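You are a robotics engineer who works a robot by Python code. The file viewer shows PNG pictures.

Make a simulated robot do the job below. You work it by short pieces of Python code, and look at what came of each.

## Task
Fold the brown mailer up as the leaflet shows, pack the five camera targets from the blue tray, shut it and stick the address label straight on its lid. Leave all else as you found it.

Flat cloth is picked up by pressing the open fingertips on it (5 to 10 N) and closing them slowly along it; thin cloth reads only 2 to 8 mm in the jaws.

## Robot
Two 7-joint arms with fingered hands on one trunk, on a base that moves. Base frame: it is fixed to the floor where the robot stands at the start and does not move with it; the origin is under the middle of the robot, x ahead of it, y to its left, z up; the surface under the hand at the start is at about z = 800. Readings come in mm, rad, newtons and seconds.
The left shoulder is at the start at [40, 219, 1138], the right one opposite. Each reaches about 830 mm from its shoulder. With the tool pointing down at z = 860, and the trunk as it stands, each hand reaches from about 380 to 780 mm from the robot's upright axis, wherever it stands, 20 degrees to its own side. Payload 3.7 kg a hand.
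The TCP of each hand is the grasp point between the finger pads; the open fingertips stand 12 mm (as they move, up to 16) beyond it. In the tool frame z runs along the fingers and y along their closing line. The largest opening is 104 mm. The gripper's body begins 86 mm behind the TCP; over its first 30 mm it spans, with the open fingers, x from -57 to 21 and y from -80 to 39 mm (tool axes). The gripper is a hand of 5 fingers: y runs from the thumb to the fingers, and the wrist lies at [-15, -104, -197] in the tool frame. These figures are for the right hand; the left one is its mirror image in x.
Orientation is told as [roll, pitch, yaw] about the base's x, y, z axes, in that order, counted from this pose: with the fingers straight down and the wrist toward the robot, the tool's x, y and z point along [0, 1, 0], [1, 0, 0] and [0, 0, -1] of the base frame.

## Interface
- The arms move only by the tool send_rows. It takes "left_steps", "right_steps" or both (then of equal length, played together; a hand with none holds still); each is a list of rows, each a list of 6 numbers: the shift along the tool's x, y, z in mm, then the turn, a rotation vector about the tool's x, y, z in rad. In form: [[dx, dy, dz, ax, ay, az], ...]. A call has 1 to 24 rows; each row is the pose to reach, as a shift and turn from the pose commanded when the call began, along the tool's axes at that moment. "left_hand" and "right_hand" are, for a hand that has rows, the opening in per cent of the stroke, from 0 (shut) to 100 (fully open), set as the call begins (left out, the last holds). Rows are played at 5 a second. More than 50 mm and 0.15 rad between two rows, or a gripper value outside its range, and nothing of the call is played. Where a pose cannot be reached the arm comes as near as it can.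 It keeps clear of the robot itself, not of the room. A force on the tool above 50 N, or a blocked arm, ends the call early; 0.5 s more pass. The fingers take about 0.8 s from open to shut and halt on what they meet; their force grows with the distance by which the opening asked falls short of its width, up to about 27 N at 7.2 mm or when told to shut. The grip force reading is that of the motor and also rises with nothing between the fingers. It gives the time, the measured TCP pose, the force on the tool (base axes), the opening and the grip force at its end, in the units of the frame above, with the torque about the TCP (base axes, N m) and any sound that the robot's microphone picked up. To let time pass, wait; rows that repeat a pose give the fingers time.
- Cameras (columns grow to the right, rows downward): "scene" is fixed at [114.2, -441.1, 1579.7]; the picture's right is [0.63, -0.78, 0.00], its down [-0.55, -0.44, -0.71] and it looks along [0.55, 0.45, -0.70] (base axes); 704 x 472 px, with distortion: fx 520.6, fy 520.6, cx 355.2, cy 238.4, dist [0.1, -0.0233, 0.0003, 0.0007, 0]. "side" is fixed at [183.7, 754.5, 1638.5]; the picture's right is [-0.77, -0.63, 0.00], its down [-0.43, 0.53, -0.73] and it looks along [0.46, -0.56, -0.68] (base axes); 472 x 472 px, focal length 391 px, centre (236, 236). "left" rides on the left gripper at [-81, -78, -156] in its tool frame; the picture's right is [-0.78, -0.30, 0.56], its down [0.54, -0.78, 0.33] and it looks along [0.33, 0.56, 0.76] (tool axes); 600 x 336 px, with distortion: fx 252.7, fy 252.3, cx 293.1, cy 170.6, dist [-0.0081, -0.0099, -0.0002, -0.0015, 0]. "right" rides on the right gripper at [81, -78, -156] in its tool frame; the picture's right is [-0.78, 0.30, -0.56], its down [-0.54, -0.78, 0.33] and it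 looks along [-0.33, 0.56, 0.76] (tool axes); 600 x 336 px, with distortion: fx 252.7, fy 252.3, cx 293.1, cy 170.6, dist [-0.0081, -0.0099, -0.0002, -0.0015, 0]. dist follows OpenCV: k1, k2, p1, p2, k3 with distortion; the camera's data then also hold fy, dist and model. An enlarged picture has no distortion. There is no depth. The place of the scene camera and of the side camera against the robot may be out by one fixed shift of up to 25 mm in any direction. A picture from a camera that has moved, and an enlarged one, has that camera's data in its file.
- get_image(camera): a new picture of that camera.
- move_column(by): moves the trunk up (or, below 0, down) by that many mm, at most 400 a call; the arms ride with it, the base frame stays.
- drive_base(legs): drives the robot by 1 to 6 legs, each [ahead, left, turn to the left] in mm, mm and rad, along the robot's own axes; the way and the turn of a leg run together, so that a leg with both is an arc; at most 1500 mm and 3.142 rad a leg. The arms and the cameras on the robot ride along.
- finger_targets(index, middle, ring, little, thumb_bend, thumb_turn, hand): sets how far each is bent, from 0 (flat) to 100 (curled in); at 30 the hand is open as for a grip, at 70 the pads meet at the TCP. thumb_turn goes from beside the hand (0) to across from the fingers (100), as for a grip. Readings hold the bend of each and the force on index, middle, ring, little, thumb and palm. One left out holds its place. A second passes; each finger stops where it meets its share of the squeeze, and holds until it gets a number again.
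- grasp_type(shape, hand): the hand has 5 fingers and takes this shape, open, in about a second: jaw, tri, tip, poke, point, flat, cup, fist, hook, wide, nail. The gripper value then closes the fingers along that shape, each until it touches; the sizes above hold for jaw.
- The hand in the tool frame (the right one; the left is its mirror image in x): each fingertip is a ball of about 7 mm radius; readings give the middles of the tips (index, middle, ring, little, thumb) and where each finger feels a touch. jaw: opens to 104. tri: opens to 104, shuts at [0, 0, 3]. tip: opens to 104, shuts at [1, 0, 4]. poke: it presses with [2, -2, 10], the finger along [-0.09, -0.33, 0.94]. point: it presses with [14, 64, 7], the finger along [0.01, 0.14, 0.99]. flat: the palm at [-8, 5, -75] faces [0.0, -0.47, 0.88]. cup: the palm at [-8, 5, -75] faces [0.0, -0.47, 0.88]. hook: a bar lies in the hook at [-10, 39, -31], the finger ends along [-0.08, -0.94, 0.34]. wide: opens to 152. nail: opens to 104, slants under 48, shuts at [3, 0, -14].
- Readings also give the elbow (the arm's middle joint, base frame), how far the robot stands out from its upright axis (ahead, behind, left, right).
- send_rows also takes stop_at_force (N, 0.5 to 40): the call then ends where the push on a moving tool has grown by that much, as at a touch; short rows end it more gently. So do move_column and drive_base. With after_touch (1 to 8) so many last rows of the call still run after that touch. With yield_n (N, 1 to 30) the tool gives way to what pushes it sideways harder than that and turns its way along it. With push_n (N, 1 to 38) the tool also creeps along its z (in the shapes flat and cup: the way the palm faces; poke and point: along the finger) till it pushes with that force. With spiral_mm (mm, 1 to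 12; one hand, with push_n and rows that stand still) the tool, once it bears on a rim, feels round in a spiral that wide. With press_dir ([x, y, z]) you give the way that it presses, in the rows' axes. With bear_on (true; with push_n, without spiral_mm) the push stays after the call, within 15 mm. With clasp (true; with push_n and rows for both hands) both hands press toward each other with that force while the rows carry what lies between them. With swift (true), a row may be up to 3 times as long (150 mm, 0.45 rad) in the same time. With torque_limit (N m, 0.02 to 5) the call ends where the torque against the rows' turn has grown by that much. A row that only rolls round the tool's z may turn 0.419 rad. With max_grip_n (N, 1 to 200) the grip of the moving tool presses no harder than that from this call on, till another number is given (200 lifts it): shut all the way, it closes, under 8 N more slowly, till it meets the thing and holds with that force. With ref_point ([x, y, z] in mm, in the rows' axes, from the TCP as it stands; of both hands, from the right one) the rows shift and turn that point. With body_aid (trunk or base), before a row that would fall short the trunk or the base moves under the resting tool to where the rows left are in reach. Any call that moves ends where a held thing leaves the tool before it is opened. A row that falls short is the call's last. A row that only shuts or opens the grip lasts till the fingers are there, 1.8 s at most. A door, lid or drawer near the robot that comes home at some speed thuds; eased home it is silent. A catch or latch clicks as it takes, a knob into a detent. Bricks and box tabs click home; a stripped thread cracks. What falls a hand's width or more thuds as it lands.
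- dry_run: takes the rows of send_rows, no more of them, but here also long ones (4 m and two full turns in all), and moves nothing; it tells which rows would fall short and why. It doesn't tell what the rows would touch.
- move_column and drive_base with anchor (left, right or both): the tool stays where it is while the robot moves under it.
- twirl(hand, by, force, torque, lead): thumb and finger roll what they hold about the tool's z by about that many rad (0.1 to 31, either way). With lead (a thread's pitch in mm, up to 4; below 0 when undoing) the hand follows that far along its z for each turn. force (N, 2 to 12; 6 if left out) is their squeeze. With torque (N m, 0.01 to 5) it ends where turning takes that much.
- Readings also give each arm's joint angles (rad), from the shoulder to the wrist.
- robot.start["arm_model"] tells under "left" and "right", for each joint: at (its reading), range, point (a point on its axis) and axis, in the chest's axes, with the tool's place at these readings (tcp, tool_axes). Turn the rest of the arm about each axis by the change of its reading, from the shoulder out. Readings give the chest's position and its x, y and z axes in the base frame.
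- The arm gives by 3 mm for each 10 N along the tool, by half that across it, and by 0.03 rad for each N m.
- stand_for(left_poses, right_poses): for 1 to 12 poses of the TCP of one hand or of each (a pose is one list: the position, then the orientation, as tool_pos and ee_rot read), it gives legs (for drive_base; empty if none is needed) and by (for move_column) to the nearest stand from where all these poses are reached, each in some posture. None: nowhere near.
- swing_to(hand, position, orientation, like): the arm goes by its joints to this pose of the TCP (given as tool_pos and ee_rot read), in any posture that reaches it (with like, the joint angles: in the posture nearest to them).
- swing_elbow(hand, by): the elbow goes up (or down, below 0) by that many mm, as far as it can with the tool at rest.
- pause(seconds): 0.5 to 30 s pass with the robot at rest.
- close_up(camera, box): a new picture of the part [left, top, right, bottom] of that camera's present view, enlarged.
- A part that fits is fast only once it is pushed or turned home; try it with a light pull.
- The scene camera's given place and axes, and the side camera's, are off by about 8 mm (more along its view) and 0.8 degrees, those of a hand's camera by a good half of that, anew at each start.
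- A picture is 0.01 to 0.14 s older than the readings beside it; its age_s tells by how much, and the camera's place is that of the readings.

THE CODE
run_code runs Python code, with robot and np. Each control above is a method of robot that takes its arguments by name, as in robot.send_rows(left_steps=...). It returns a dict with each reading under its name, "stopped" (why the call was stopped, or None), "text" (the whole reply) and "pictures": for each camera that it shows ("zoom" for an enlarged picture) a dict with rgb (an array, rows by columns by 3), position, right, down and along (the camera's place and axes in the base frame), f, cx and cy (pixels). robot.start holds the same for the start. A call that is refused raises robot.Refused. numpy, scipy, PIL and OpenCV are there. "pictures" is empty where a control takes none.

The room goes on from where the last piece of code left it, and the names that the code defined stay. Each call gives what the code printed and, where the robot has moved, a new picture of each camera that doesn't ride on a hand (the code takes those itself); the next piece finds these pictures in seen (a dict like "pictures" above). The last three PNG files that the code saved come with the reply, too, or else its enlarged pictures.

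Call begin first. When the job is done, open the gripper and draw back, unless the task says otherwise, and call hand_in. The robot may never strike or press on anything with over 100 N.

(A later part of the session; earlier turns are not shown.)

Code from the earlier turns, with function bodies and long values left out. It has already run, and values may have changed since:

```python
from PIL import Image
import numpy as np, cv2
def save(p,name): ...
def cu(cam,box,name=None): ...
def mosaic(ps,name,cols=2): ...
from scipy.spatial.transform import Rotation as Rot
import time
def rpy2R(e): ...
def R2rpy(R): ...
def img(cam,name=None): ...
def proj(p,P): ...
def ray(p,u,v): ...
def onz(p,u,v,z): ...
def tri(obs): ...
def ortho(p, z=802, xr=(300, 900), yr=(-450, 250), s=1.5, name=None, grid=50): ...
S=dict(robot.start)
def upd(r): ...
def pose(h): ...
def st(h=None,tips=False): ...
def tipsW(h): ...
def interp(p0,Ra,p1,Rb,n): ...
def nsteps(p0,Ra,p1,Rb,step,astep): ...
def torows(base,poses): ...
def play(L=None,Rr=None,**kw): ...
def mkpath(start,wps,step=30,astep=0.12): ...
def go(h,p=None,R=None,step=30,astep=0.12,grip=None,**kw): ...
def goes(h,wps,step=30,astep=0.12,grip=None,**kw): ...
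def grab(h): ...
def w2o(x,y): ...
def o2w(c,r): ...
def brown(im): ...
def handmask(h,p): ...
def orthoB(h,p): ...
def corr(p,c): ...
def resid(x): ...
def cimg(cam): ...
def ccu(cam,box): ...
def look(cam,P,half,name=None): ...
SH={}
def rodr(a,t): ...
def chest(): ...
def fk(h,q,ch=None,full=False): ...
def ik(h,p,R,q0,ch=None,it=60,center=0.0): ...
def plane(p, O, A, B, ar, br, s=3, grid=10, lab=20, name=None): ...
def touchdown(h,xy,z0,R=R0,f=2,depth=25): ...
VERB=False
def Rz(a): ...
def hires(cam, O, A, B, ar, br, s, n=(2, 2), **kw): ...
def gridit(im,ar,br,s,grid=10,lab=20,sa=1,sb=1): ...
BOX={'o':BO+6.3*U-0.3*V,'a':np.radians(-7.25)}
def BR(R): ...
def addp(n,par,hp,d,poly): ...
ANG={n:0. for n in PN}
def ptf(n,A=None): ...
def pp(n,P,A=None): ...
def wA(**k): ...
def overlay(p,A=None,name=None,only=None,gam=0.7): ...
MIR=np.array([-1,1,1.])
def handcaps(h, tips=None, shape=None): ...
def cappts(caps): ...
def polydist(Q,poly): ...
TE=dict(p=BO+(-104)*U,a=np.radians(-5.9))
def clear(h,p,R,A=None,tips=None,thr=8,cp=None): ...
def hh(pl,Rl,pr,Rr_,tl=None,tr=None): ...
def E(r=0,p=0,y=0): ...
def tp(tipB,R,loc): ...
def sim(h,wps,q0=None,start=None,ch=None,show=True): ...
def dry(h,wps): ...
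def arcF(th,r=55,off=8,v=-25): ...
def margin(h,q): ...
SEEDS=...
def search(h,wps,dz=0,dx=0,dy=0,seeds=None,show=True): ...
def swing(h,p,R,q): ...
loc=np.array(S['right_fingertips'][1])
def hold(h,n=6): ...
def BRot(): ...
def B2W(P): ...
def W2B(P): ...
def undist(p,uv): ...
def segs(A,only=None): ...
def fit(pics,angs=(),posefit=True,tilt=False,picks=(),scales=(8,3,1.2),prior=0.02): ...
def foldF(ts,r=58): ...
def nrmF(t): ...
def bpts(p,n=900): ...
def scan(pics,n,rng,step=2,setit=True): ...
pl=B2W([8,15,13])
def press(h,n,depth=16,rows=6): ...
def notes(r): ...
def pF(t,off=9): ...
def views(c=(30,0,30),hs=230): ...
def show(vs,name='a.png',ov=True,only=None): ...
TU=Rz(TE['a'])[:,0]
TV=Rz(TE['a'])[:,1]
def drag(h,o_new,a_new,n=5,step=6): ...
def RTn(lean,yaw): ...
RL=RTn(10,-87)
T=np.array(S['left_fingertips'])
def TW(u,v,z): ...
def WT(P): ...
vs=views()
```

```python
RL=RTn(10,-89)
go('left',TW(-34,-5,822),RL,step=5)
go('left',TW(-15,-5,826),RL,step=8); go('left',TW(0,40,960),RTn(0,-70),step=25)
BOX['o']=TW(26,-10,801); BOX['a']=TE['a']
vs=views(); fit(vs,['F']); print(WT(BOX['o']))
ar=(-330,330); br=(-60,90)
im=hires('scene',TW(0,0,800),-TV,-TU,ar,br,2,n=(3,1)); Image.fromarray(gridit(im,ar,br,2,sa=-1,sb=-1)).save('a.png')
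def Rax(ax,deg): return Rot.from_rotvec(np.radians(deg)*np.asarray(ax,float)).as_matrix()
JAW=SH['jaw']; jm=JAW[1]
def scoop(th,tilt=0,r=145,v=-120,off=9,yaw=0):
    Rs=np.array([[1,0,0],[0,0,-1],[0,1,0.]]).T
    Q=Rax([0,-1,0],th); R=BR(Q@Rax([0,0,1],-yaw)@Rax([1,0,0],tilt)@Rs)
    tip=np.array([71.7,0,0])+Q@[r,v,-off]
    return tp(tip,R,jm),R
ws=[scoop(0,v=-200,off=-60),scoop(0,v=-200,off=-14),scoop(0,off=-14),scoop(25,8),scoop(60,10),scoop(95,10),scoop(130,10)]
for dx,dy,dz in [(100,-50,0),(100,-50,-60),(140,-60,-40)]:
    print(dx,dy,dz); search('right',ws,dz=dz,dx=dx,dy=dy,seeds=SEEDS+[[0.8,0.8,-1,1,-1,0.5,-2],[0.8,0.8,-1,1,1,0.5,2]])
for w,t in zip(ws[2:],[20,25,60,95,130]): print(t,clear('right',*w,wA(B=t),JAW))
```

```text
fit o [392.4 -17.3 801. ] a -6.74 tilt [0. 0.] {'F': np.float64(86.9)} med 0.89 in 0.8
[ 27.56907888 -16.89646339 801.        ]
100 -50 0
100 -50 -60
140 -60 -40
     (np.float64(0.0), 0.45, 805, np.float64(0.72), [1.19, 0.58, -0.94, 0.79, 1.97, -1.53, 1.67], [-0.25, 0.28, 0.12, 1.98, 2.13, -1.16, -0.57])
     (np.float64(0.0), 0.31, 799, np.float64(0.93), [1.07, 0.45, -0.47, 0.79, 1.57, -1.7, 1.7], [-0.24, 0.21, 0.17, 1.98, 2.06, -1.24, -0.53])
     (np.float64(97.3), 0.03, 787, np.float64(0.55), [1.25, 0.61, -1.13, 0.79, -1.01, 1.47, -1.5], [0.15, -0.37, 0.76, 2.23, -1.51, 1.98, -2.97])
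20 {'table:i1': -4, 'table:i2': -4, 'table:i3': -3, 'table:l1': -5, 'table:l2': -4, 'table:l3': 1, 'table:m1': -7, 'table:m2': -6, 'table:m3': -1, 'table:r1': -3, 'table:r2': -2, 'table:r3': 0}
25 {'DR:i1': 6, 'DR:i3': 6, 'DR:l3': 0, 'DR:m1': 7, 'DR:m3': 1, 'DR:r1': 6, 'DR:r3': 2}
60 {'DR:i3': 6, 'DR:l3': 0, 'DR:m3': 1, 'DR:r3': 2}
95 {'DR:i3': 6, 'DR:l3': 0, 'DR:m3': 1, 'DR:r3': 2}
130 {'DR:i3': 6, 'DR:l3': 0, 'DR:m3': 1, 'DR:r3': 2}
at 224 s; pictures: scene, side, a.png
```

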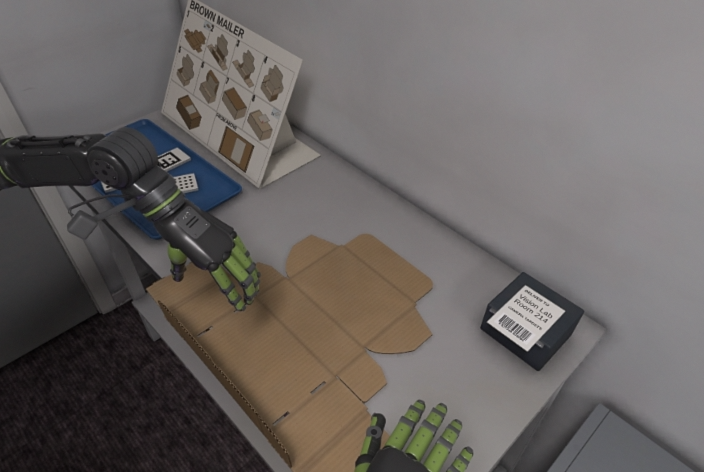

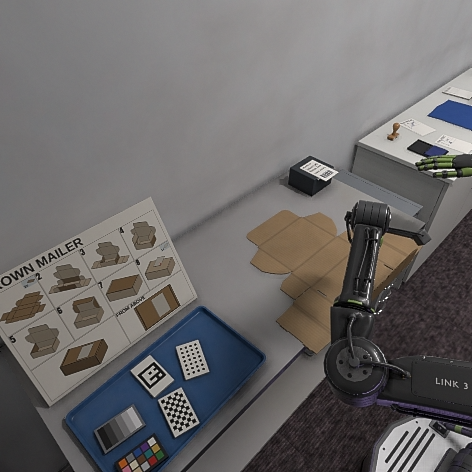

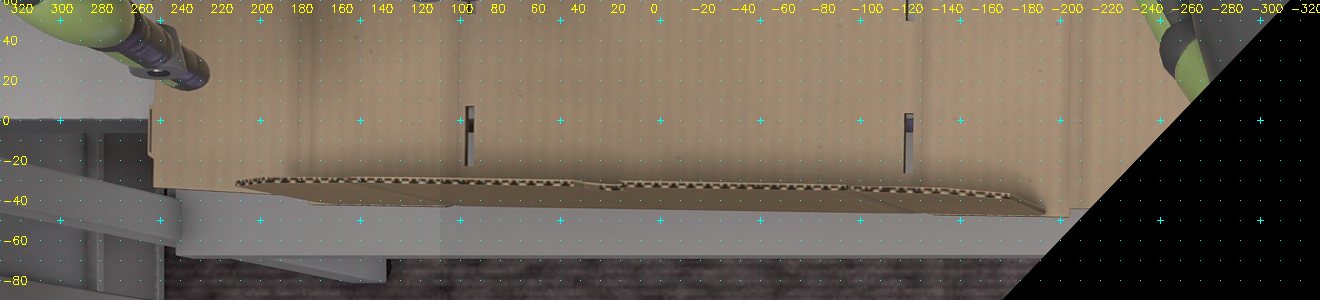

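```python
def handcaps(h,tips=None,shape=None):
    T=np.array(S[h+'_fingertips'] if tips is None else tips,float)
    if h=='left': T=T*MIR
    M=np.array([[8,32,-75],[-10,38,-72],[-27,32,-75],[-42,22,-85.]]); caps=[]
    bs=np.linspace(0,1.9,77); l1,l2,l3=44,25,13.5
    es=np.stack([l1+l2*np.cos(bs)+l3*np.cos(1.7*bs),l2*np.sin(bs)+l3*np.sin(1.7*bs)],1); Ls=np.linalg.norm(es,axis=1)
    for i in range(4):
        d=T[i]-M[i]; L=np.hypot(d[1],d[2]); j=np.abs(Ls-L).argmin(); b=bs[j]; e=es[j]
        a0=np.arctan2(d[2],d[1])-np.arctan2(e[1],e[0]); k=L/np.linalg.norm(e)
        P1=M[i]+[d[0]*.5,k*l1*np.cos(a0),k*l1*np.sin(a0)]; P2=P1+[d[0]*.3,k*l2*np.cos(a0+b),k*l2*np.sin(a0+b)]
        n='imrl'[i]; caps+=[(n+'1',M[i],P1,8.5),(n+'2',P1,P2,8),(n+'3',P2,T[i],7)]
    C=np.array([3,-28,-92.]); d=T[4]-C; L=np.linalg.norm(d); bul=np.sqrt(max(0,103**2-L**2))*0.40
    n=np.cross([1,0,0],d); n/=np.linalg.norm(n)
    if abs(d[0])>25: n=n*0.5+np.array([.5,0,0])
    P1=C+d*0.45+n*bul*0.85; P2=C+d*0.83+n*bul*0.7
    caps+=[('t1',C,P1,13),('t2',P1,P2,9),('t3',P2,T[4],7.5)]
    for x in (5,-17,-38): caps.append(('palm',np.array([x,22,-82.]),np.array([x*.6-6,-45,-120.]),16))
    caps.append(('wrist',np.array([-15,-66,-147.]),np.array([-15,-104,-197.]),42))
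    caps.append(('cam',np.array([88,-88,-170.]),np.array([20,-95,-180.]),26))
    if h=='left': caps=[(n,a*MIR,b*MIR,r) for n,a,b,r in caps]
    return caps
for nm,t in [('jaw',JAW),('nail45',[[1.2,29.6,-14.0],[-9.3,-3.6,-47.1],[-25.2,-7.6,-54.9],[-37.3,-8.2,-62.2],[1.2,-30.8,-14.8]]),('poke',SH['poke'])]:
    print(nm,[(c[0],c[2][1:].round().tolist()) for c in handcaps('right',t) if c[0] in('i1','i2','m1','m2','t1','t2')])
def tipL(al,u=-30,v=-12,z=816,lean=2):
    Q=Rax(TV,-al); c=TW(1,0,800); R=RTn(lean,-89); return c+Q@(TW(u,v,z)-c),Q@R
wl=[tipL(0,z=900),tipL(0),tipL(20),(B2W([15,-10,40]),E(0,0,-85)),(B2W([15,-10,13]),E(0,0,-85))]
c,Rc=chest(); sim('left',wl,ch=(c+Rc@[140,-60,-40],Rc));
go('right',B2W([-170,-330,230]),None)
upd(robot.drive_base(legs=[[135,-60,0]])); print(S['robot x, y, heading'],S['stopped'])
upd(robot.move_column(by=-40)); st(); print(S['chest position'])
print(dry('left',wl))
```

```text
jaw [('i1', [51.0, -35.0]), ('i2', [56.0, -11.0]), ('m1', [60.0, -34.0]), ('m2', [58.0, -9.0]), ('t1', [-51.0, -53.0]), ('t2', [-60.0, -16.0])]
nail45 [('i1', [56.0, -38.0]), ('i2', [43.0, -17.0]), ('m1', [26.0, -30.0]), ('m2', [1.0, -34.0]), ('t1', [-52.0, -58.0]), ('t2', [-49.0, -29.0])]
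poke [('i1', [16.0, -34.0]), ('i2', [7.0, -10.0]), ('m1', [28.0, -29.0]), ('m2', [3.0, -32.0]), ('t1', [-39.0, -54.0]), ('t2', [-24.0, -36.0])]
    [ 1.2   0.73 -1.18  2.23  1.53 -1.2  -0.1 ] 0.0 0.0 elbow [ 340.  378. 1021.]
    [ 1.03  0.75 -1.3   2.17  1.34 -1.07 -0.2 ] 0.0 0.0 elbow [320. 384. 983.]
    [ 0.92  0.78 -1.36  2.39  0.79 -1.06 -0.06] 0.0 0.0 elbow [300. 395. 964.]
    [ 1.14  0.65 -1.26  1.96  1.42 -1.1  -0.27] 0.0 0.0 elbow [345. 355. 998.]
    [ 1.09  0.64 -1.29  1.94  1.38 -1.06 -0.3 ] 0.0 0.0 elbow [340. 355. 986.]
[8.9, -2.0, -0.121] None
left pos [495.6 -35.3 921. ] rpy [-0.002 -0.004 -1.324] F [ 0.3 -0.3 -1.2] w 103.0 ff [0.1, 0.0, 0.0, 0.0, 0.0, 0.0] jaw
right pos [ 310.7 -402.7  992.9] rpy [-0.008 -0.263  0.15 ] F [-0.2  0.   0.1] w 95.9 ff [0.0, 0.1, 0.1, 0.1, 0.0, 0.0] flat
[11.4, -3.4, 1103.3]
every row is in reach
at 230 s; pictures: scene, side
```

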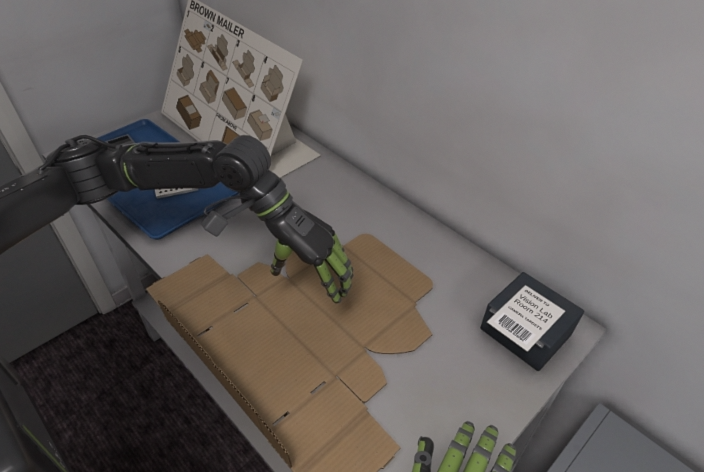

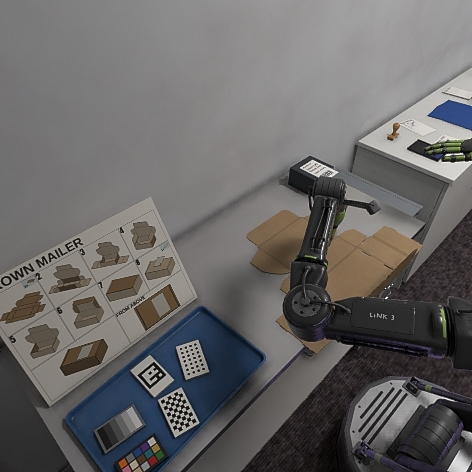

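```python
goes('left',[tipL(0,z=920),tipL(0,z=835)],step=25)
upd(robot.grasp_type(shape='jaw',hand='right'))
pre=scoop(0,v=-205,off=-130)
mid=(B2W([80,-290,190]),scoop(70)[1])
ws=[mid,pre,scoop(0,v=-205,off=-20),scoop(0,off=-20),scoop(25,8),scoop(60,10),scoop(95,10)]
print(dry('right',ws)); sim('right',ws)
```

```text
every row is in reach
    [ 0.43  1.41 -0.6   1.81  2.77 -0.63  0.35] 0.0 0.0 elbow [  24. -538. 1053.]
    [ 1.3   0.58 -0.92  0.8   1.98 -1.61  1.77] 0.0 0.0 elbow [ 267. -417. 1044.]
    [ 1.15  0.51 -0.9   0.64  1.92 -1.54  1.55] 0.0 0.0 elbow [ 267. -397.  999.]
    [ 1.1   0.43 -0.89  0.83  1.86 -1.4   1.73] 0.0 0.0 elbow [ 273. -376.  982.]
    [ 0.84  0.59 -0.68  1.24  1.86 -1.17  1.49] 0.0 0.0 elbow [ 212. -415.  936.]
    [ 0.48  0.7  -0.39  1.76  1.8  -0.91  1.13] 0.0 0.0 elbow [ 127. -439.  894.]
    [ 0.02  0.56 -0.05  2.04  1.87 -0.85  0.42] 0.0 0.0 elbow [  28. -393.  835.]
at 234 s; pictures: scene, side
```

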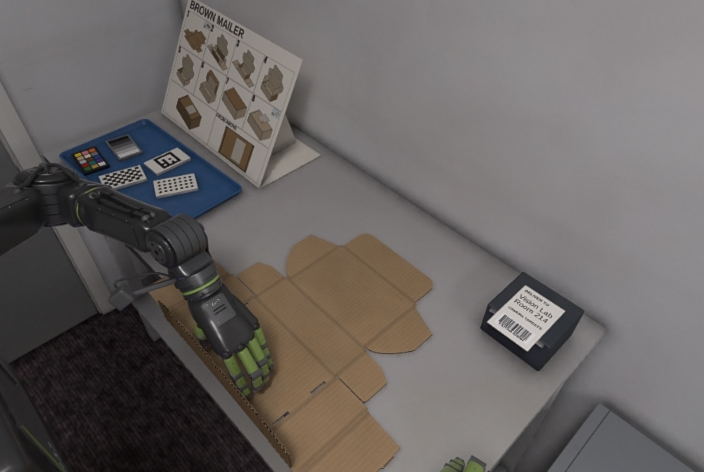

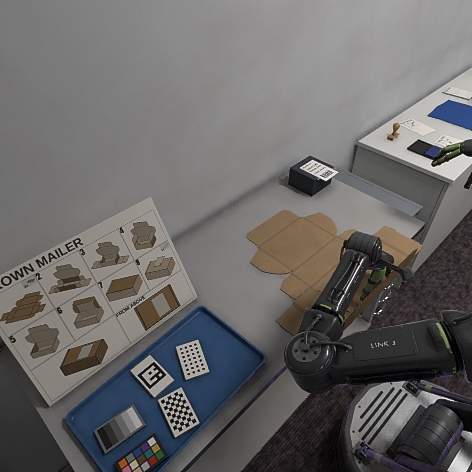

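```python
goes('right',[mid,pre],step=25); go('right',*scoop(0,v=-205,off=-22),step=10,stop_at_force=4); st('right'); print(S['right_joint angles'],S['right_elbow'])
goes('left',[tipL(0,z=817),tipL(0,z=814.5)],step=3)
for al in (5,10,15,19):
    go('left',*tipL(al,z=814.5),step=2,astep=0.03); print(al,S['left_finger forces'],S['left_wrist_force'])
vs=views((100,-40,30),200)+[cimg('right')]; show(vs,ov=False)
```

```text
right pos [ 595.2 -250.3  874. ] rpy [-0.035  1.569 -1.724] F [ 0.7 -0.6 -0.8] w 102.4 ff [0.0, 0.1, 0.1, 0.0, 0.0, 0.1] jaw
[1.232, 0.574, -1.203, 0.695, 2.182, -1.445, 1.532] [265.4, -412.3, 1016.8]
5 [0.1, 2.2, 0.1, 0.0, 0.6, 0.1] [-0.3, -0.8, 3.5]
10 [0.0, 4.7, 0.1, 0.0, 0.0, 0.0] [-0.6, 0.3, 5.4]
15 [0.0, 5.8, 0.0, 0.0, 0.0, 0.0] [-0.6, -0.4, 6.0]
19 [0.0, 5.2, 0.0, 0.1, 0.0, 0.0] [-1.4, 0.3, 4.7]
at 251 s; pictures: scene, side, a.png
```

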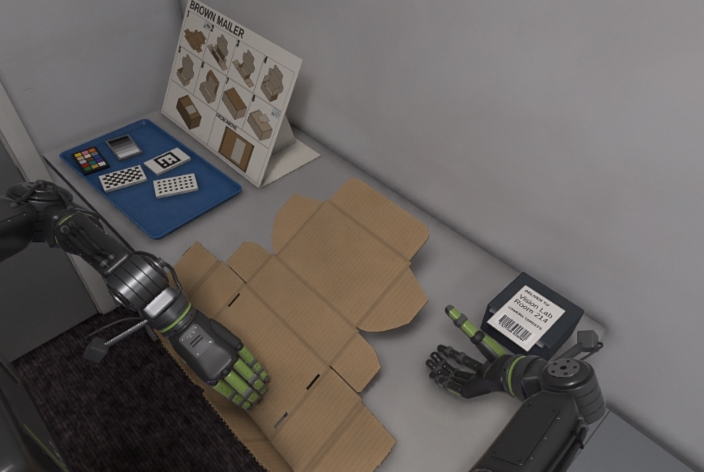

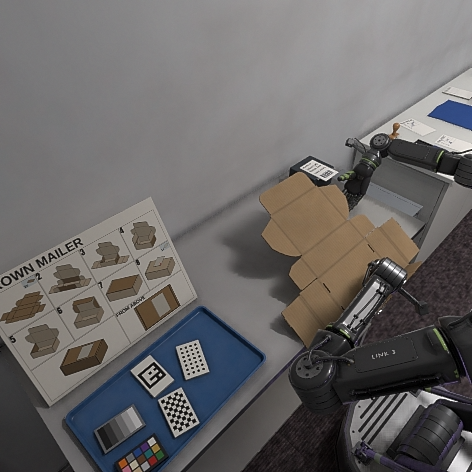

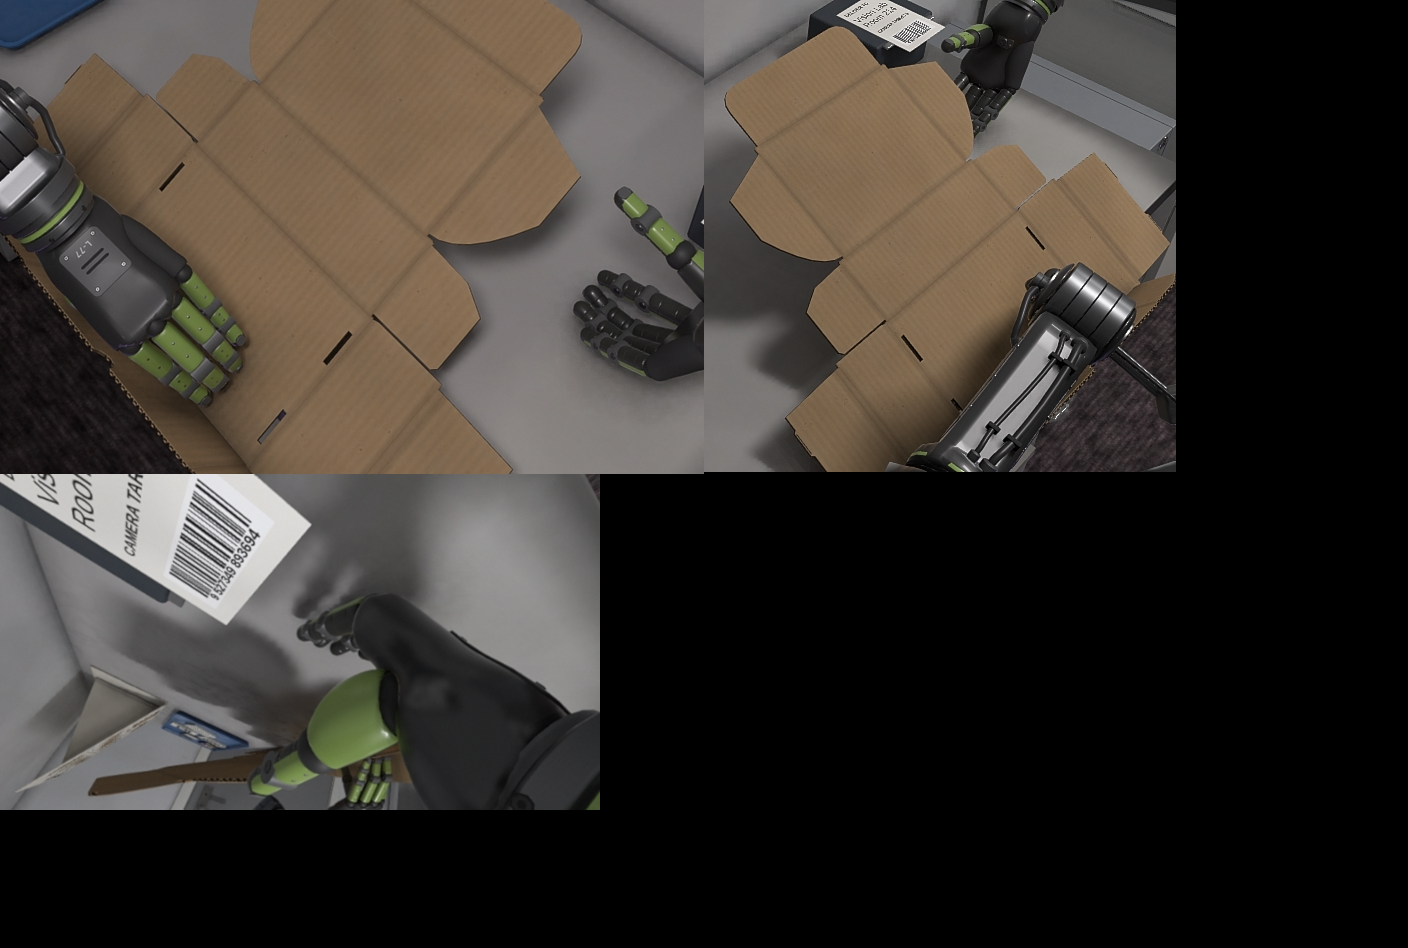

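```python
BOX0={k:np.copy(v) for k,v in BOX.items()}
def setbox(B):
    for k,v in B.items(): BOX[k]=np.copy(v) if k!='a' else float(v)
def getbox(): return {k:np.copy(v) for k,v in BOX.items()}
BOX['t']=np.array([0,-0.3]); BOX['o']=BOX['o']+[0,0,8]; ANG['B']=-5
fit(vs[:2],['B','lid'],tilt=True); show(vs[:2])
print(pp('DR',[[205,-169,0],[255,-169,0],[175,-150,0],[215,-120,0]]).round(), pp('BER',[[127,-180,0],[140,-156,0]]).round())
print(tipsW('right').round())
BT=getbox(); setbox(BOX0)
w=scoop(0,off=-22); print(w[0].round(),(w[0]+JAW@w[1].T).round())
```

```text
fit o [387.7 -16.3 813.7] a -6.79 tilt [  0.7 -29.5] {'B': np.float64(-0.8), 'lid': np.float64(-1.1)} med 0.82 in 0.72
[[ 547. -206.  910.]
 [ 591. -211.  933.]
 [ 523. -184.  896.]
 [ 561. -158.  915.]] [[ 477. -209.  873.]
 [ 491. -186.  880.]]
[[ 600. -247.  820.]
 [ 582. -245.  815.]
 [ 566. -247.  814.]
 [ 549. -265.  817.]
 [ 594. -247.  935.]]
[ 604. -166.  875.] [[ 608. -164.  818.]
 [ 594. -162.  823.]
 [ 578. -161.  822.]
 [ 560. -176.  827.]
 [ 605. -164.  933.]]
at 251 s; pictures: a.png
```

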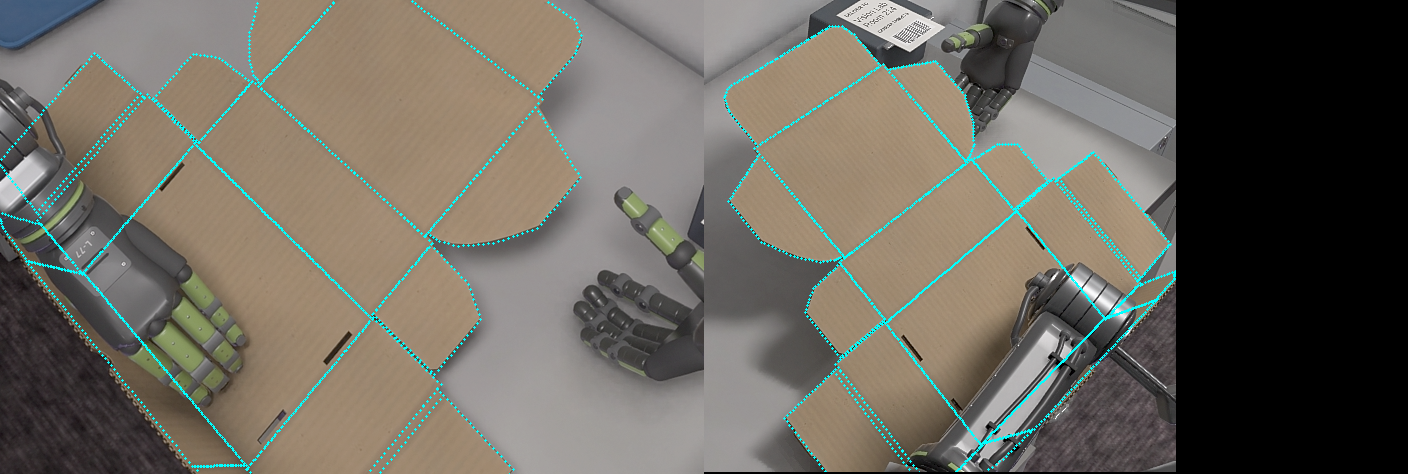

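```python
JAW=np.array(S['right_fingertips']); jm=JAW[1]; print(JAW)
w0=scoop(22,5,v=-205); w1=scoop(22,5,v=-118)
setbox(BT); print(clear('right',*w0),clear('right',*w1)); setbox(BOX0)
go('right',*w0,step=12); go('right',*w1,step=10); st('right')
for al in (15,10,5,0):
    go('left',*tipL(al,z=814.5),step=2,astep=0.03); print(al,S['left_finger forces'],S['right_finger forces'])
go('left',*tipL(0,z=835),step=4)
vs=views((100,-40,30),200); setbox(BT); BOX['t']=np.array([0,-0.2]); BOX['o']=BOX0['o']+[0,0,5]; ANG['B']=0; ANG['lid']=0; fit(vs,['B'],tilt=True); show(vs)
```

```text
[[  6.3  54.6   3.7]
 [-11.7  59.3   3.4]
 [-27.6  60.5  -0.7]
 [-43.   58.  -20.1]
 [  0.2 -60.    2.4]]
{} {}
right pos [ 573.5 -166.4  906.7] rpy [1.792 1.175 0.123] F [ 0.  -1.1  0.3] w 102.4 ff [0.1, 0.0, 0.0, 0.1, 0.0, 0.1] jaw
15 [0.1, 3.7, 0.1, 0.1, 0.0, 0.1] [0.1, 0.1, 0.1, 0.1, 0.0, 0.1]
10 [0.0, 4.0, 0.0, 0.0, 0.0, 0.0] [0.1, 0.1, 0.0, 0.0, 0.0, 0.1]
5 [0.0, 1.7, 0.1, 0.0, 0.1, 0.1] [0.3, 0.1, 0.1, 0.1, 0.0, 0.0]
0 [0.1, 0.0, 0.1, 0.0, 0.0, 0.0] [0.3, 0.0, 0.0, 0.1, 0.1, 0.1]
  fit o [389.7 -16.4 808.5] a -6.65 tilt [  0.6 -19.4] {'B': np.float64(-2.9)} med 1.08 in 0.7
at 262 s; pictures: scene, side, a.png
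```

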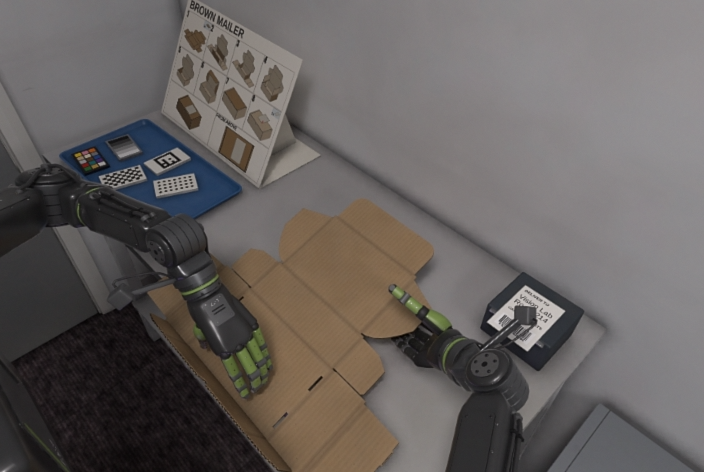

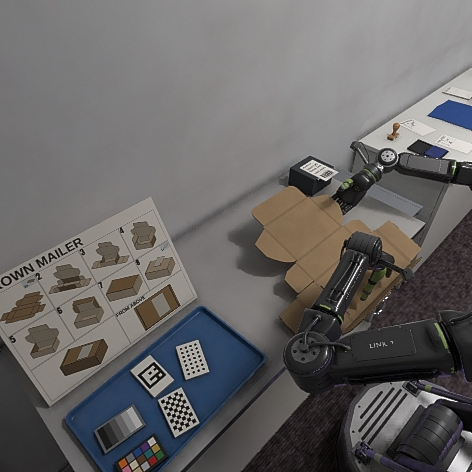

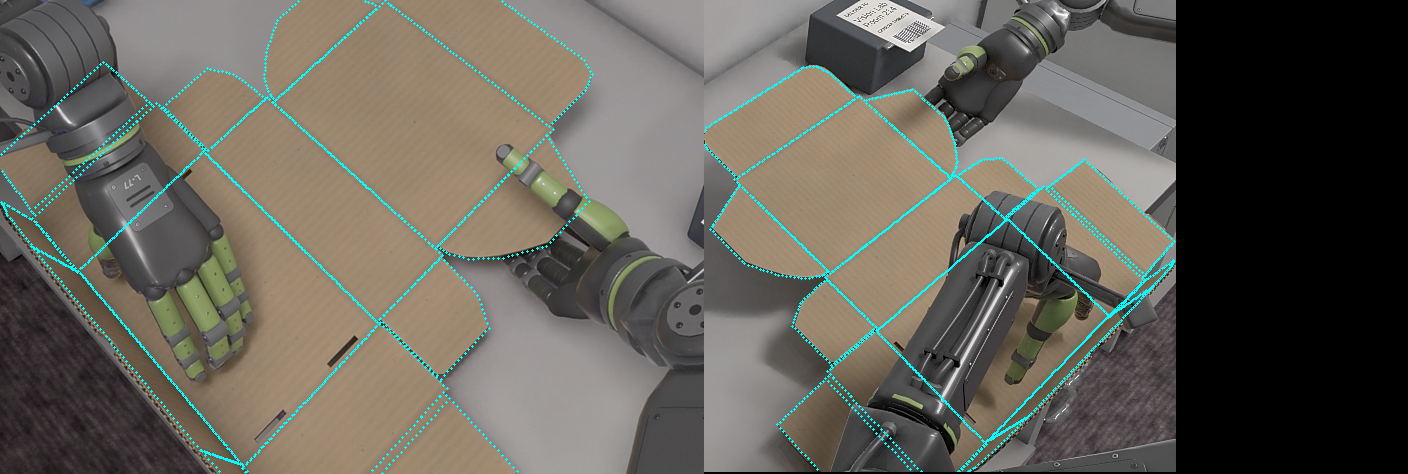

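```python
setbox(BOX0); BOX['o'][:2]=[391.5,-16.5]
def RHL(lean=-8,yaw=-88,ax=-0.015): return BR(Rax([0,1,0],lean)@rpy2R(np.radians([0,0,yaw])))@Rot.from_rotvec([ax,0,0]).as_matrix()
RL=RHL(-10); pl=B2W([8,-20,13])
for t in (60,80,90,100): print(t,clear('left',pl,RL,wA(B=t,lid=3),thr=10),hh(pl,RL,*scoop(t,10)))
goes('left',[(B2W([-45,-10,45]),RL),(pl+[0,0,30],RL),(pl+[0,0,6],RL)],step=5); st()
press('left',14)
def liftB(ts):
    for t in ts:
        go('right',*scoop(t,min(15,5+(t-22)*0.4),v=-118),step=6,astep=0.05); print(t,S['right_finger forces'],S['right_wrist_force'],'L',S['left_finger forces'],S['left_tool_pos'])
liftB([30,40,50,60])
vs=views((60,-40,60),200); ANG['B']=60; fit(vs,['B','lid','DR']); show(vs)
```

```text
60 {'base:i3': 2, 'base:m3': 5, 'base:t3': 1, 'table:i3': 4, 'table:m3': 7, 'table:t3': 3} (104, 'l1', 'r3')
80 {'base:i3': 2, 'base:m3': 5, 'base:t3': 1, 'table:i3': 4, 'table:m3': 7, 'table:t3': 3} (80, 'l1', 'r3')
90 {'base:i3': 2, 'base:m3': 5, 'base:t3': 1, 'table:i3': 4, 'table:m3': 7, 'table:t3': 3} (69, 'l1', 'r3')
100 {'base:i3': 2, 'base:m3': 5, 'base:t3': 1, 'B:l1': 8, 'B:l2': 7, 'B:l3': 8, 'lid:l1': 6, 'lid:l2': 7, 'lid:palm': 3, 'lid:wrist': -1, 'tuck:wrist': -2, 'DL:wrist': 5, 'table:i3': 4, 'table:m3': 7, 'table:t3': 3} (60, 'l1', 'r3')
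left pos [397.  -37.2 821.7] rpy [ 0.179 -0.02  -1.654] F [-0.1  0.4  1.3] w 102.7 ff [0.0, 2.4, 0.1, 0.1, 0.0, 0.0] jaw
right pos [ 574.4 -166.1  906. ] rpy [1.795 1.174 0.127] F [-0.3  0.6 -0.1] w 101.6 ff [0.7, 0.0, 0.1, 0.0, 0.0, 0.0] jaw
  STOPPED stopped in row 4 (left hand): the force on the tool changed by as much as was asked; the commanded pose now lies on the row's line, as far along as the tool got

left pos [395.9 -38.6 813. ] rpy [ 0.183 -0.022 -1.652] F [-0.2  0.8 12.1] w 95.1 ff [0.9, 3.9, 0.1, 0.1, 7.0, 0.1] jaw
30 [2.2, 0.0, 0.0, 0.0, 0.0, 0.1] [0.8, -0.1, -1.0] L [0.4, 3.6, 0.0, 0.0, 6.9, 0.0] [395.9, -38.7, 812.9]
40 [2.1, 0.0, 0.0, 0.0, 0.0, 0.1] [0.5, -0.4, -2.8] L [0.1, 4.7, 0.1, 0.0, 7.0, 0.0] [396.9, -37.6, 813.1]
50 [2.0, 0.1, 0.0, 0.0, 0.0, 0.0] [2.0, 0.1, -1.5] L [0.2, 4.8, 0.0, 0.0, 6.3, 0.1] [395.6, -38.8, 811.9]
60 [1.8, 0.0, 0.0, 0.0, 0.0, 0.0] [2.9, -0.1, -0.6] L [0.2, 4.1, 0.0, 0.0, 6.5, 0.0] [395.5, -38.9, 811.8]
  fit o [388.4 -16.8 801. ] a -6.94 tilt [0. 0.] {'B': np.float64(54.5), 'lid': np.float64(11.1), 'DR': np.float64(3.3)} med 1.23 in 0.64
at 276 s; pictures: scene, side, a.png
```

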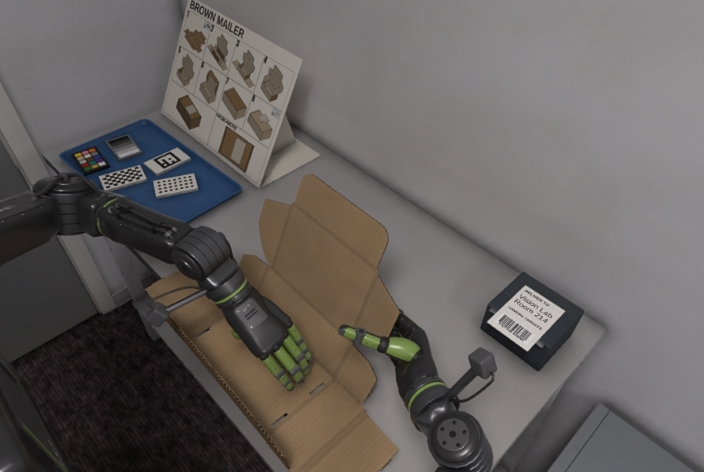

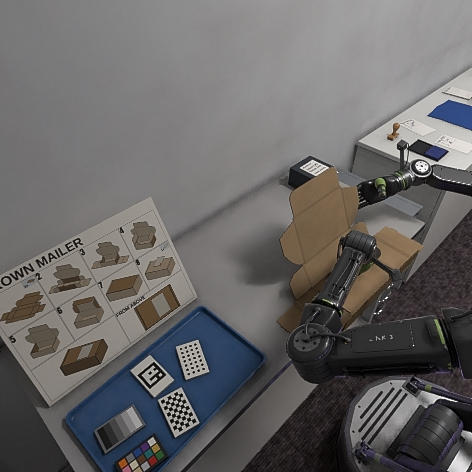

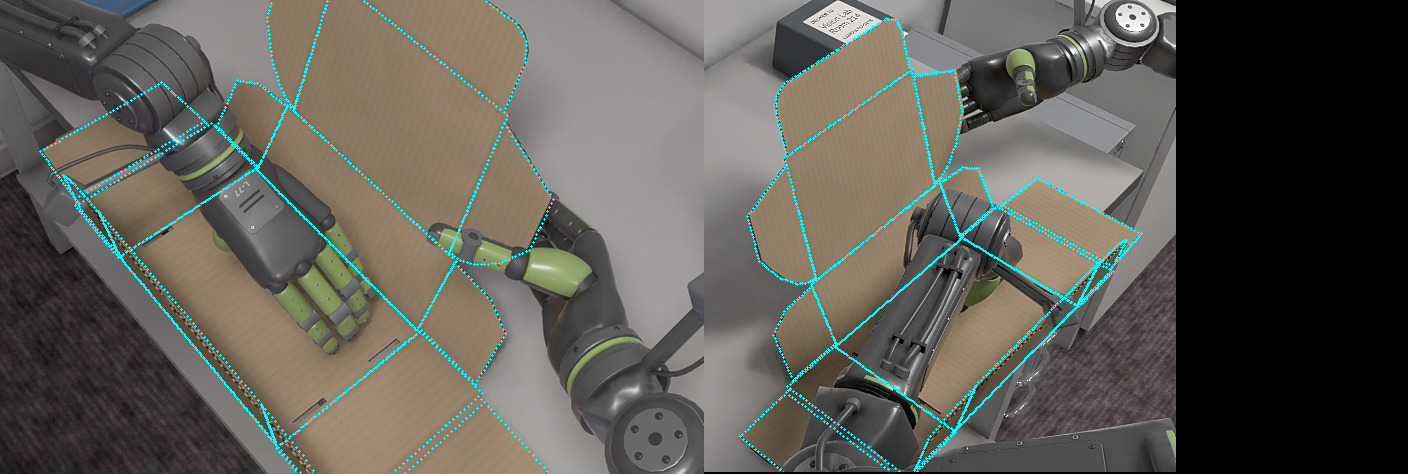

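```python
liftB([68,76,84,90])
vs=views((40,-40,80),200); ANG['B']=82; fit(vs,['B','lid','DR']); scan(vs,'F',(70,100),1); show(vs); print(WT(BOX['o']),S['right_joint angles'],S['right_elbow'])
```

```text
68 [1.2, 0.0, 0.1, 0.1, 0.0, 0.0] [1.9, -0.3, 1.1] L [6.9, 0.0, 0.1, 0.0, 4.8, 0.1] [397.4, -40.1, 812.8]
76 [1.5, 0.1, 0.1, 0.0, 0.0, 0.0] [1.9, -0.5, -1.0] L [6.0, 0.0, 0.0, 0.0, 5.8, 0.0] [397.2, -40.0, 812.8]
84 [1.4, 0.1, 0.0, 0.1, 0.0, 0.1] [0.9, -1.2, -0.7] L [6.6, 0.0, 0.1, 0.0, 5.2, 0.1] [397.1, -40.1, 812.8]
90 [1.3, 0.0, 0.1, 0.0, 0.0, 0.0] [1.7, -0.8, 0.9] L [6.4, 0.1, 0.1, 0.0, 4.9, 0.0] [397.0, -40.0, 812.8]
  fit o [388.4 -15.5 801. ] a -7.03 tilt [0. 0.] {'B': np.float64(89.3), 'lid': np.float64(-3.3), 'DR': np.float64(10.5)} med 1.94 in 0.51
  scan F 85.0 gain 218
[ 23.37025585 -15.48827761 801.        ] [0.211, 0.935, -0.421, 1.995, 2.335, -0.613, 0.216] [53.3, -482.2, 918.4]
at 285 s; pictures: scene, side, a.png
```

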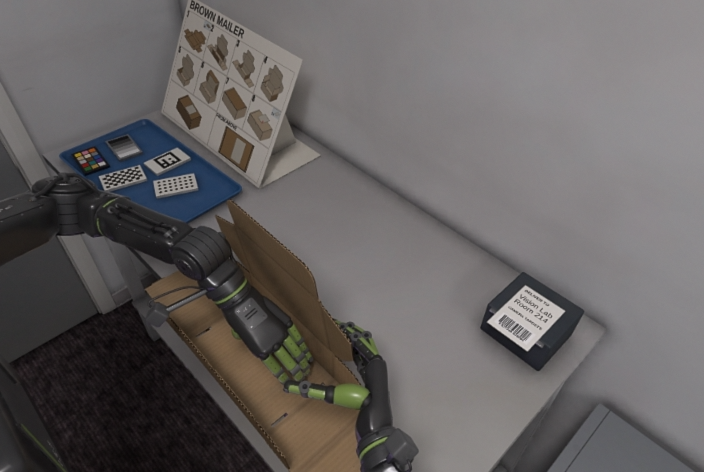

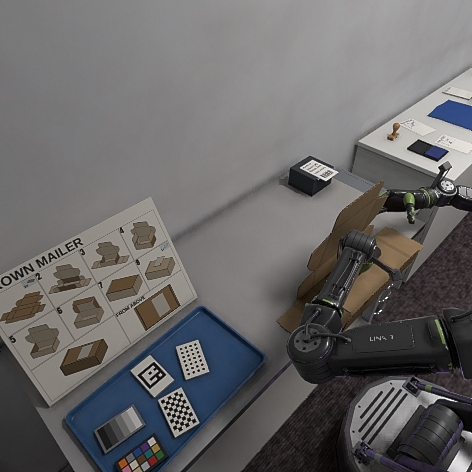

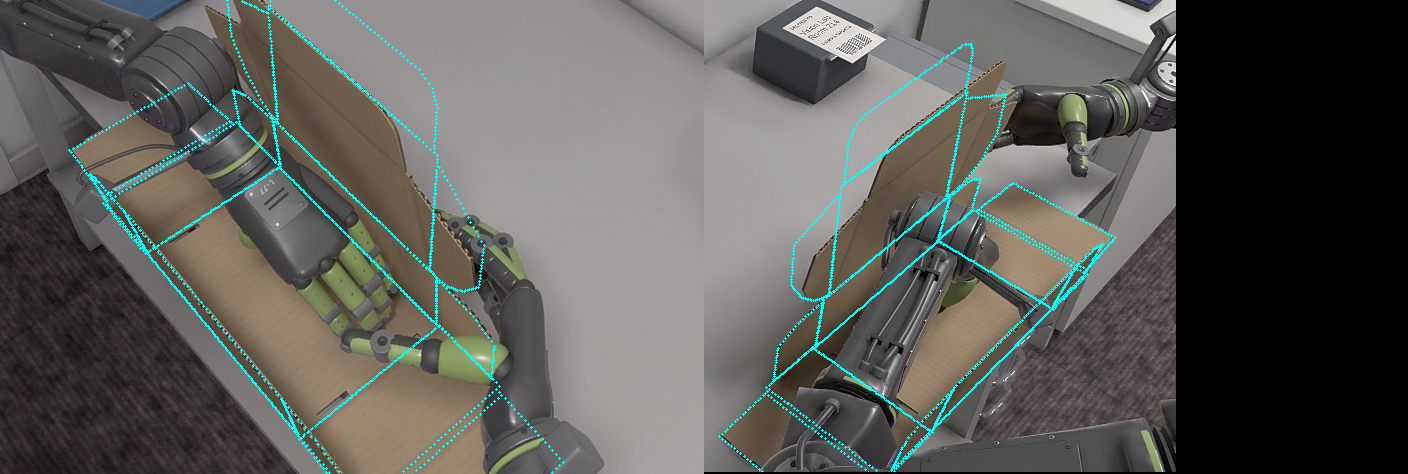

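```python
def mfit(pics,ranges,n=10,posefit=True,tilt=False):
    # random search on the angles, then a local fit
    data=[({k:v for k,v in p.items() if k!='dist'},undist(p,bpts(p,500)),p['f']/np.linalg.norm(p['position']-BOX['o'])) for p in pics]
    def score(A,s=18):
        a,b=segs(A); c=0
        for q,uv,sc in data:
            if len(uv)==0: continue
            ok=((a-q['position'])@q['along']>30)&((b-q['position'])@q['along']>30)
            A_=proj(q,a[ok]); e=proj(q,b[ok])-A_
            tt=np.clip(((uv[:,None]-A_)*e).sum(-1)/((e*e).sum(-1)+1e-9),0,1); d=np.linalg.norm(uv[:,None]-(A_+tt[...,None]*e),axis=-1).min(1)/sc
            c+=np.exp(-d*d/s).sum()
        return c
    rs=np.random.RandomState(1); best=None; ns=list(ranges)
    for k in range(n):
        A=dict(ANG)
        for m in ns: A[m]=rs.uniform(*ranges[m]) if k else float(np.clip(A[m],*ranges[m]))
        for it in range(2):
            for m in ns:
                ts=np.arange(ranges[m][0],ranges[m][1]+.1,3.); sc=[score({**A,m:t}) for t in ts]; A[m]=float(ts[int(np.argmax(sc))])
        s=score(A)
        if best is None or s>best[0]: best=(s,A)
    ANG.update(best[1]); fit(pics,ns,posefit=posefit,tilt=tilt,scales=(3,1.2))
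t0=time.time(); mfit(vs,{'B':(70,100),'lid':(0,25),'DR':(0,20)},n=3); print(time.time()-t0)
setbox(BOX0); BOX['o'][:2]=[388.4,-16]
liftB([80,70,58,48])
vs=views((60,-40,80),200); mfit(vs,{'B':(40,80),'lid':(-6,20),'DR':(0,20)},n=3); show(vs)
def RHp(yaw,pit,lean=0): return BR(Rax([0,1,0],lean)@rpy2R(np.radians([0,pit,yaw])))
T55=np.array([[-6,37,3.5],[11.4,37,4],[27.5,37,0],[43,37,-15],[0,-37,3]])
for yaw,pit,u0,v0 in [(-90,0,25,232),(-60,0,25,232),(-45,0,22,228)]:
    R_=RHp(yaw,pit); p_=B2W([u0,v0,13]); print(yaw,{k:v for k,v in clear('left',p_,R_,wA(B=123,lid=12),T55,thr=25).items() if k[0] in 'BDlFt' and k[:2]!='ta'},W2B(p_+T55@R_.T)[[1,4]].round(),dry('left',[(p_,R_)]))
```

```text
fit o [389.1 -16.3 801. ] a -6.9 tilt [0. 0.] {'B': np.float64(89.8), 'lid': np.float64(7.1), 'DR': np.float64(5.8)} med 1.01 in 0.69
4.411307096481323
80 [0.8, 0.0, 0.0, 0.0, 0.0, 0.1] [1.1, -0.3, 0.0] L [7.0, 0.0, 0.0, 0.1, 4.7, 0.1] [397.0, -40.1, 813.0]
70 [0.5, 0.0, 0.1, 0.1, 0.0, 0.0] [-0.4, 0.3, 0.9] L [6.0, 0.0, 0.0, 0.0, 5.7, 0.1] [397.1, -40.0, 813.0]
58 [0.0, 0.0, 0.0, 0.0, 0.1, 0.0] [0.2, -0.2, -0.1] L [6.7, 0.0, 0.0, 0.1, 5.0, 0.0] [397.1, -40.2, 813.1]
48 [0.0, 0.1, 0.0, 0.0, 0.0, 0.0] [0.4, 0.3, 0.0] L [6.8, 0.0, 0.1, 0.0, 5.4, 0.0] [397.2, -40.2, 813.1]
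  fit o [389.1 -16.8 801. ] a -6.92 tilt [0. 0.] {'B': np.float64(59.2), 'lid': np.float64(1.1), 'DR': np.float64(0.0)} med 1.13 in 0.67
-90 {'BEL:i1': 15, 'BEL:i2': 15, 'BEL:l1': 21, 'BEL:l2': 10, 'BEL:l3': 10, 'BEL:m1': -3, 'BEL:m2': -2, 'BEL:m3': 12, 'BEL:r1': 0, 'BEL:r2': -4, 'BEL:r3': -1} [[ 36. 195.   9.]
 [ 25. 269.  10.]] every row is in reach
-60 {'BEL:i1': -2, 'BEL:i2': -1, 'BEL:i3': 10, 'BEL:m1': 9, 'BEL:m2': 7, 'BEL:m3': 10, 'BEL:r2': 20, 'BEL:r3': 21} [[ 53. 206.   9.]
 [  6. 264.  10.]] every row is in reach
-45 {'BEL:i1': 2, 'BEL:i2': 2, 'BEL:i3': 7, 'BEL:m1': 17, 'BEL:m2': 14, 'BEL:m3': 15} [[ 56. 210.   9.]
 [ -4. 254.  10.]] every row is in reach
at 296 s; pictures: scene, side, a.png
```

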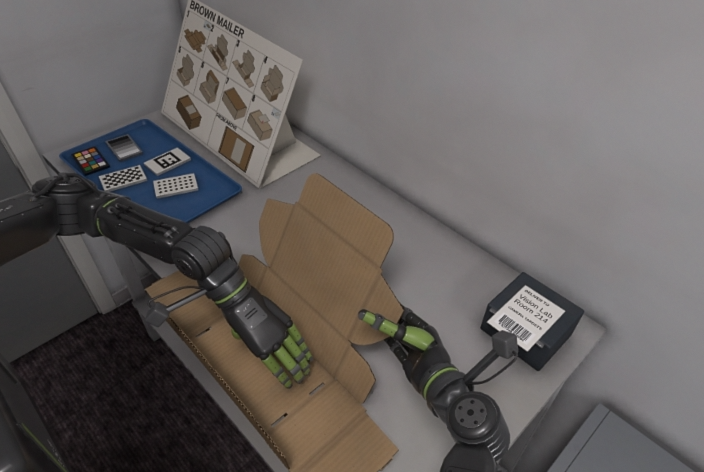

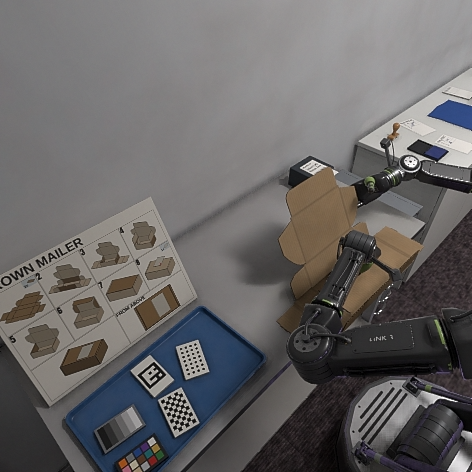

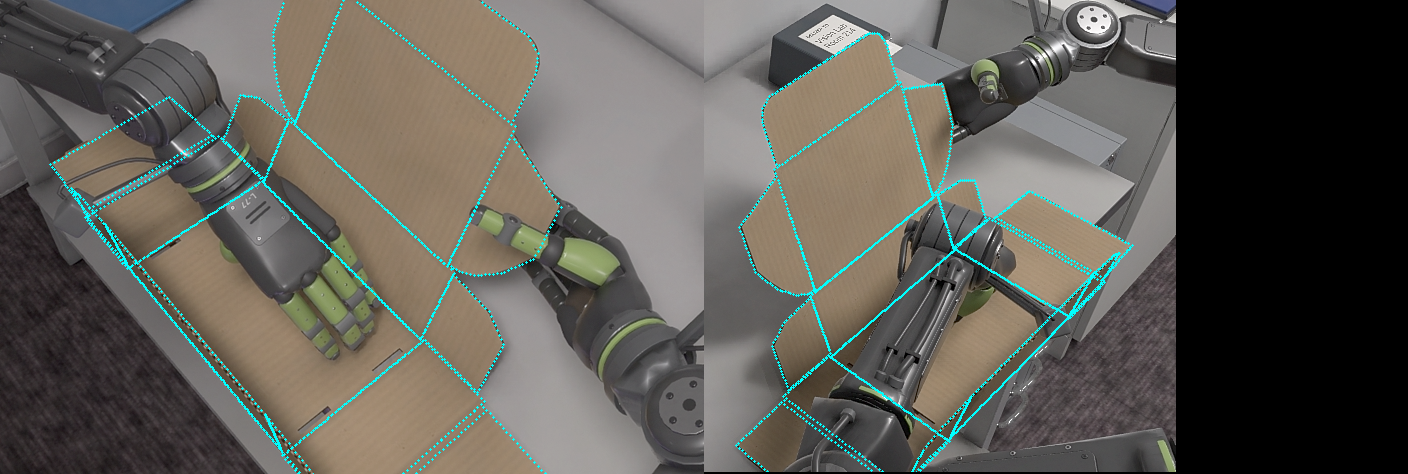

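```python
RL=BR(Rax([1,0,0],-6)@rpy2R(np.radians([0,0,-35]))); pl=B2W([20,238,13]); 
print({k:v for k,v in clear('left',pl,RL,wA(B=125,lid=12),T55,thr=25).items() if k[0] in 'BDlFt' and k[:2]!='ta'},W2B(pl+T55@RL.T).round())
p0=pose('left')[0]
goes('left',[(p0+[0,0,10],None),(B2W([-10,20,110]),RHL(-5)),(B2W([-5,200,110]),RHL(0,-60)),(pl+[0,0,40],RL)],step=18)
go('left',pl+[0,0,8],RL,step=10,grip=55)
press('left',24,rows=8)
liftB([62,75,90,100])
vs=views((20,0,80),220); ANG['B']=98; ANG['lid']=8; fit(vs,['B','lid']); show(vs)
```

```text
{'BEL:i1': 22, 'BEL:i2': 20, 'BEL:i3': 21} [[ 47. 212.  12.]
 [ 57. 226.  10.]
 [ 66. 239.  13.]
 [ 75. 253.  26.]
 [-10. 259.   8.]]
  STOPPED stopped in row 5 (left hand): the force on the tool changed by as much as was asked; the commanded pose now lies on the row's line, as far along as the tool got

left pos [437.6 215.7 815.1] rpy [-0.075 -0.044 -0.729] F [ 0.3  0.7 24.5] w 56.7 ff [0.1, 0.1, 0.1, 0.1, 24.4, 0.0] jaw
62 [0.0, 0.0, 0.0, 0.0, 0.0, 0.1] [0.1, -0.2, -0.6] L [0.1, 0.0, 0.0, 0.1, 23.9, 0.0] [437.6, 216.0, 815.3]
75 [0.6, 0.1, 0.1, 0.0, 0.0, 0.1] [0.8, 0.0, -0.5] L [0.0, 0.0, 0.0, 0.0, 23.8, 0.0] [437.6, 216.0, 815.4]
90 [0.6, 0.0, 0.0, 0.0, 0.1, 0.0] [0.9, 0.4, -0.1] L [0.0, 0.0, 0.0, 0.0, 24.2, 0.1] [437.5, 215.9, 816.3]
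100 [0.8, 0.1, 0.0, 0.1, 0.1, 0.1] [0.9, 0.2, 1.0] L [0.0, 0.0, 0.1, 0.0, 23.7, 0.0] [437.4, 215.5, 816.2]
  fit o [364.7 -14.  801. ] a -12.2 tilt [0. 0.] {'B': np.float64(88.7), 'lid': np.float64(3.1)} med 1.24 in 0.65
at 316 s; pictures: scene, side, a.png
```

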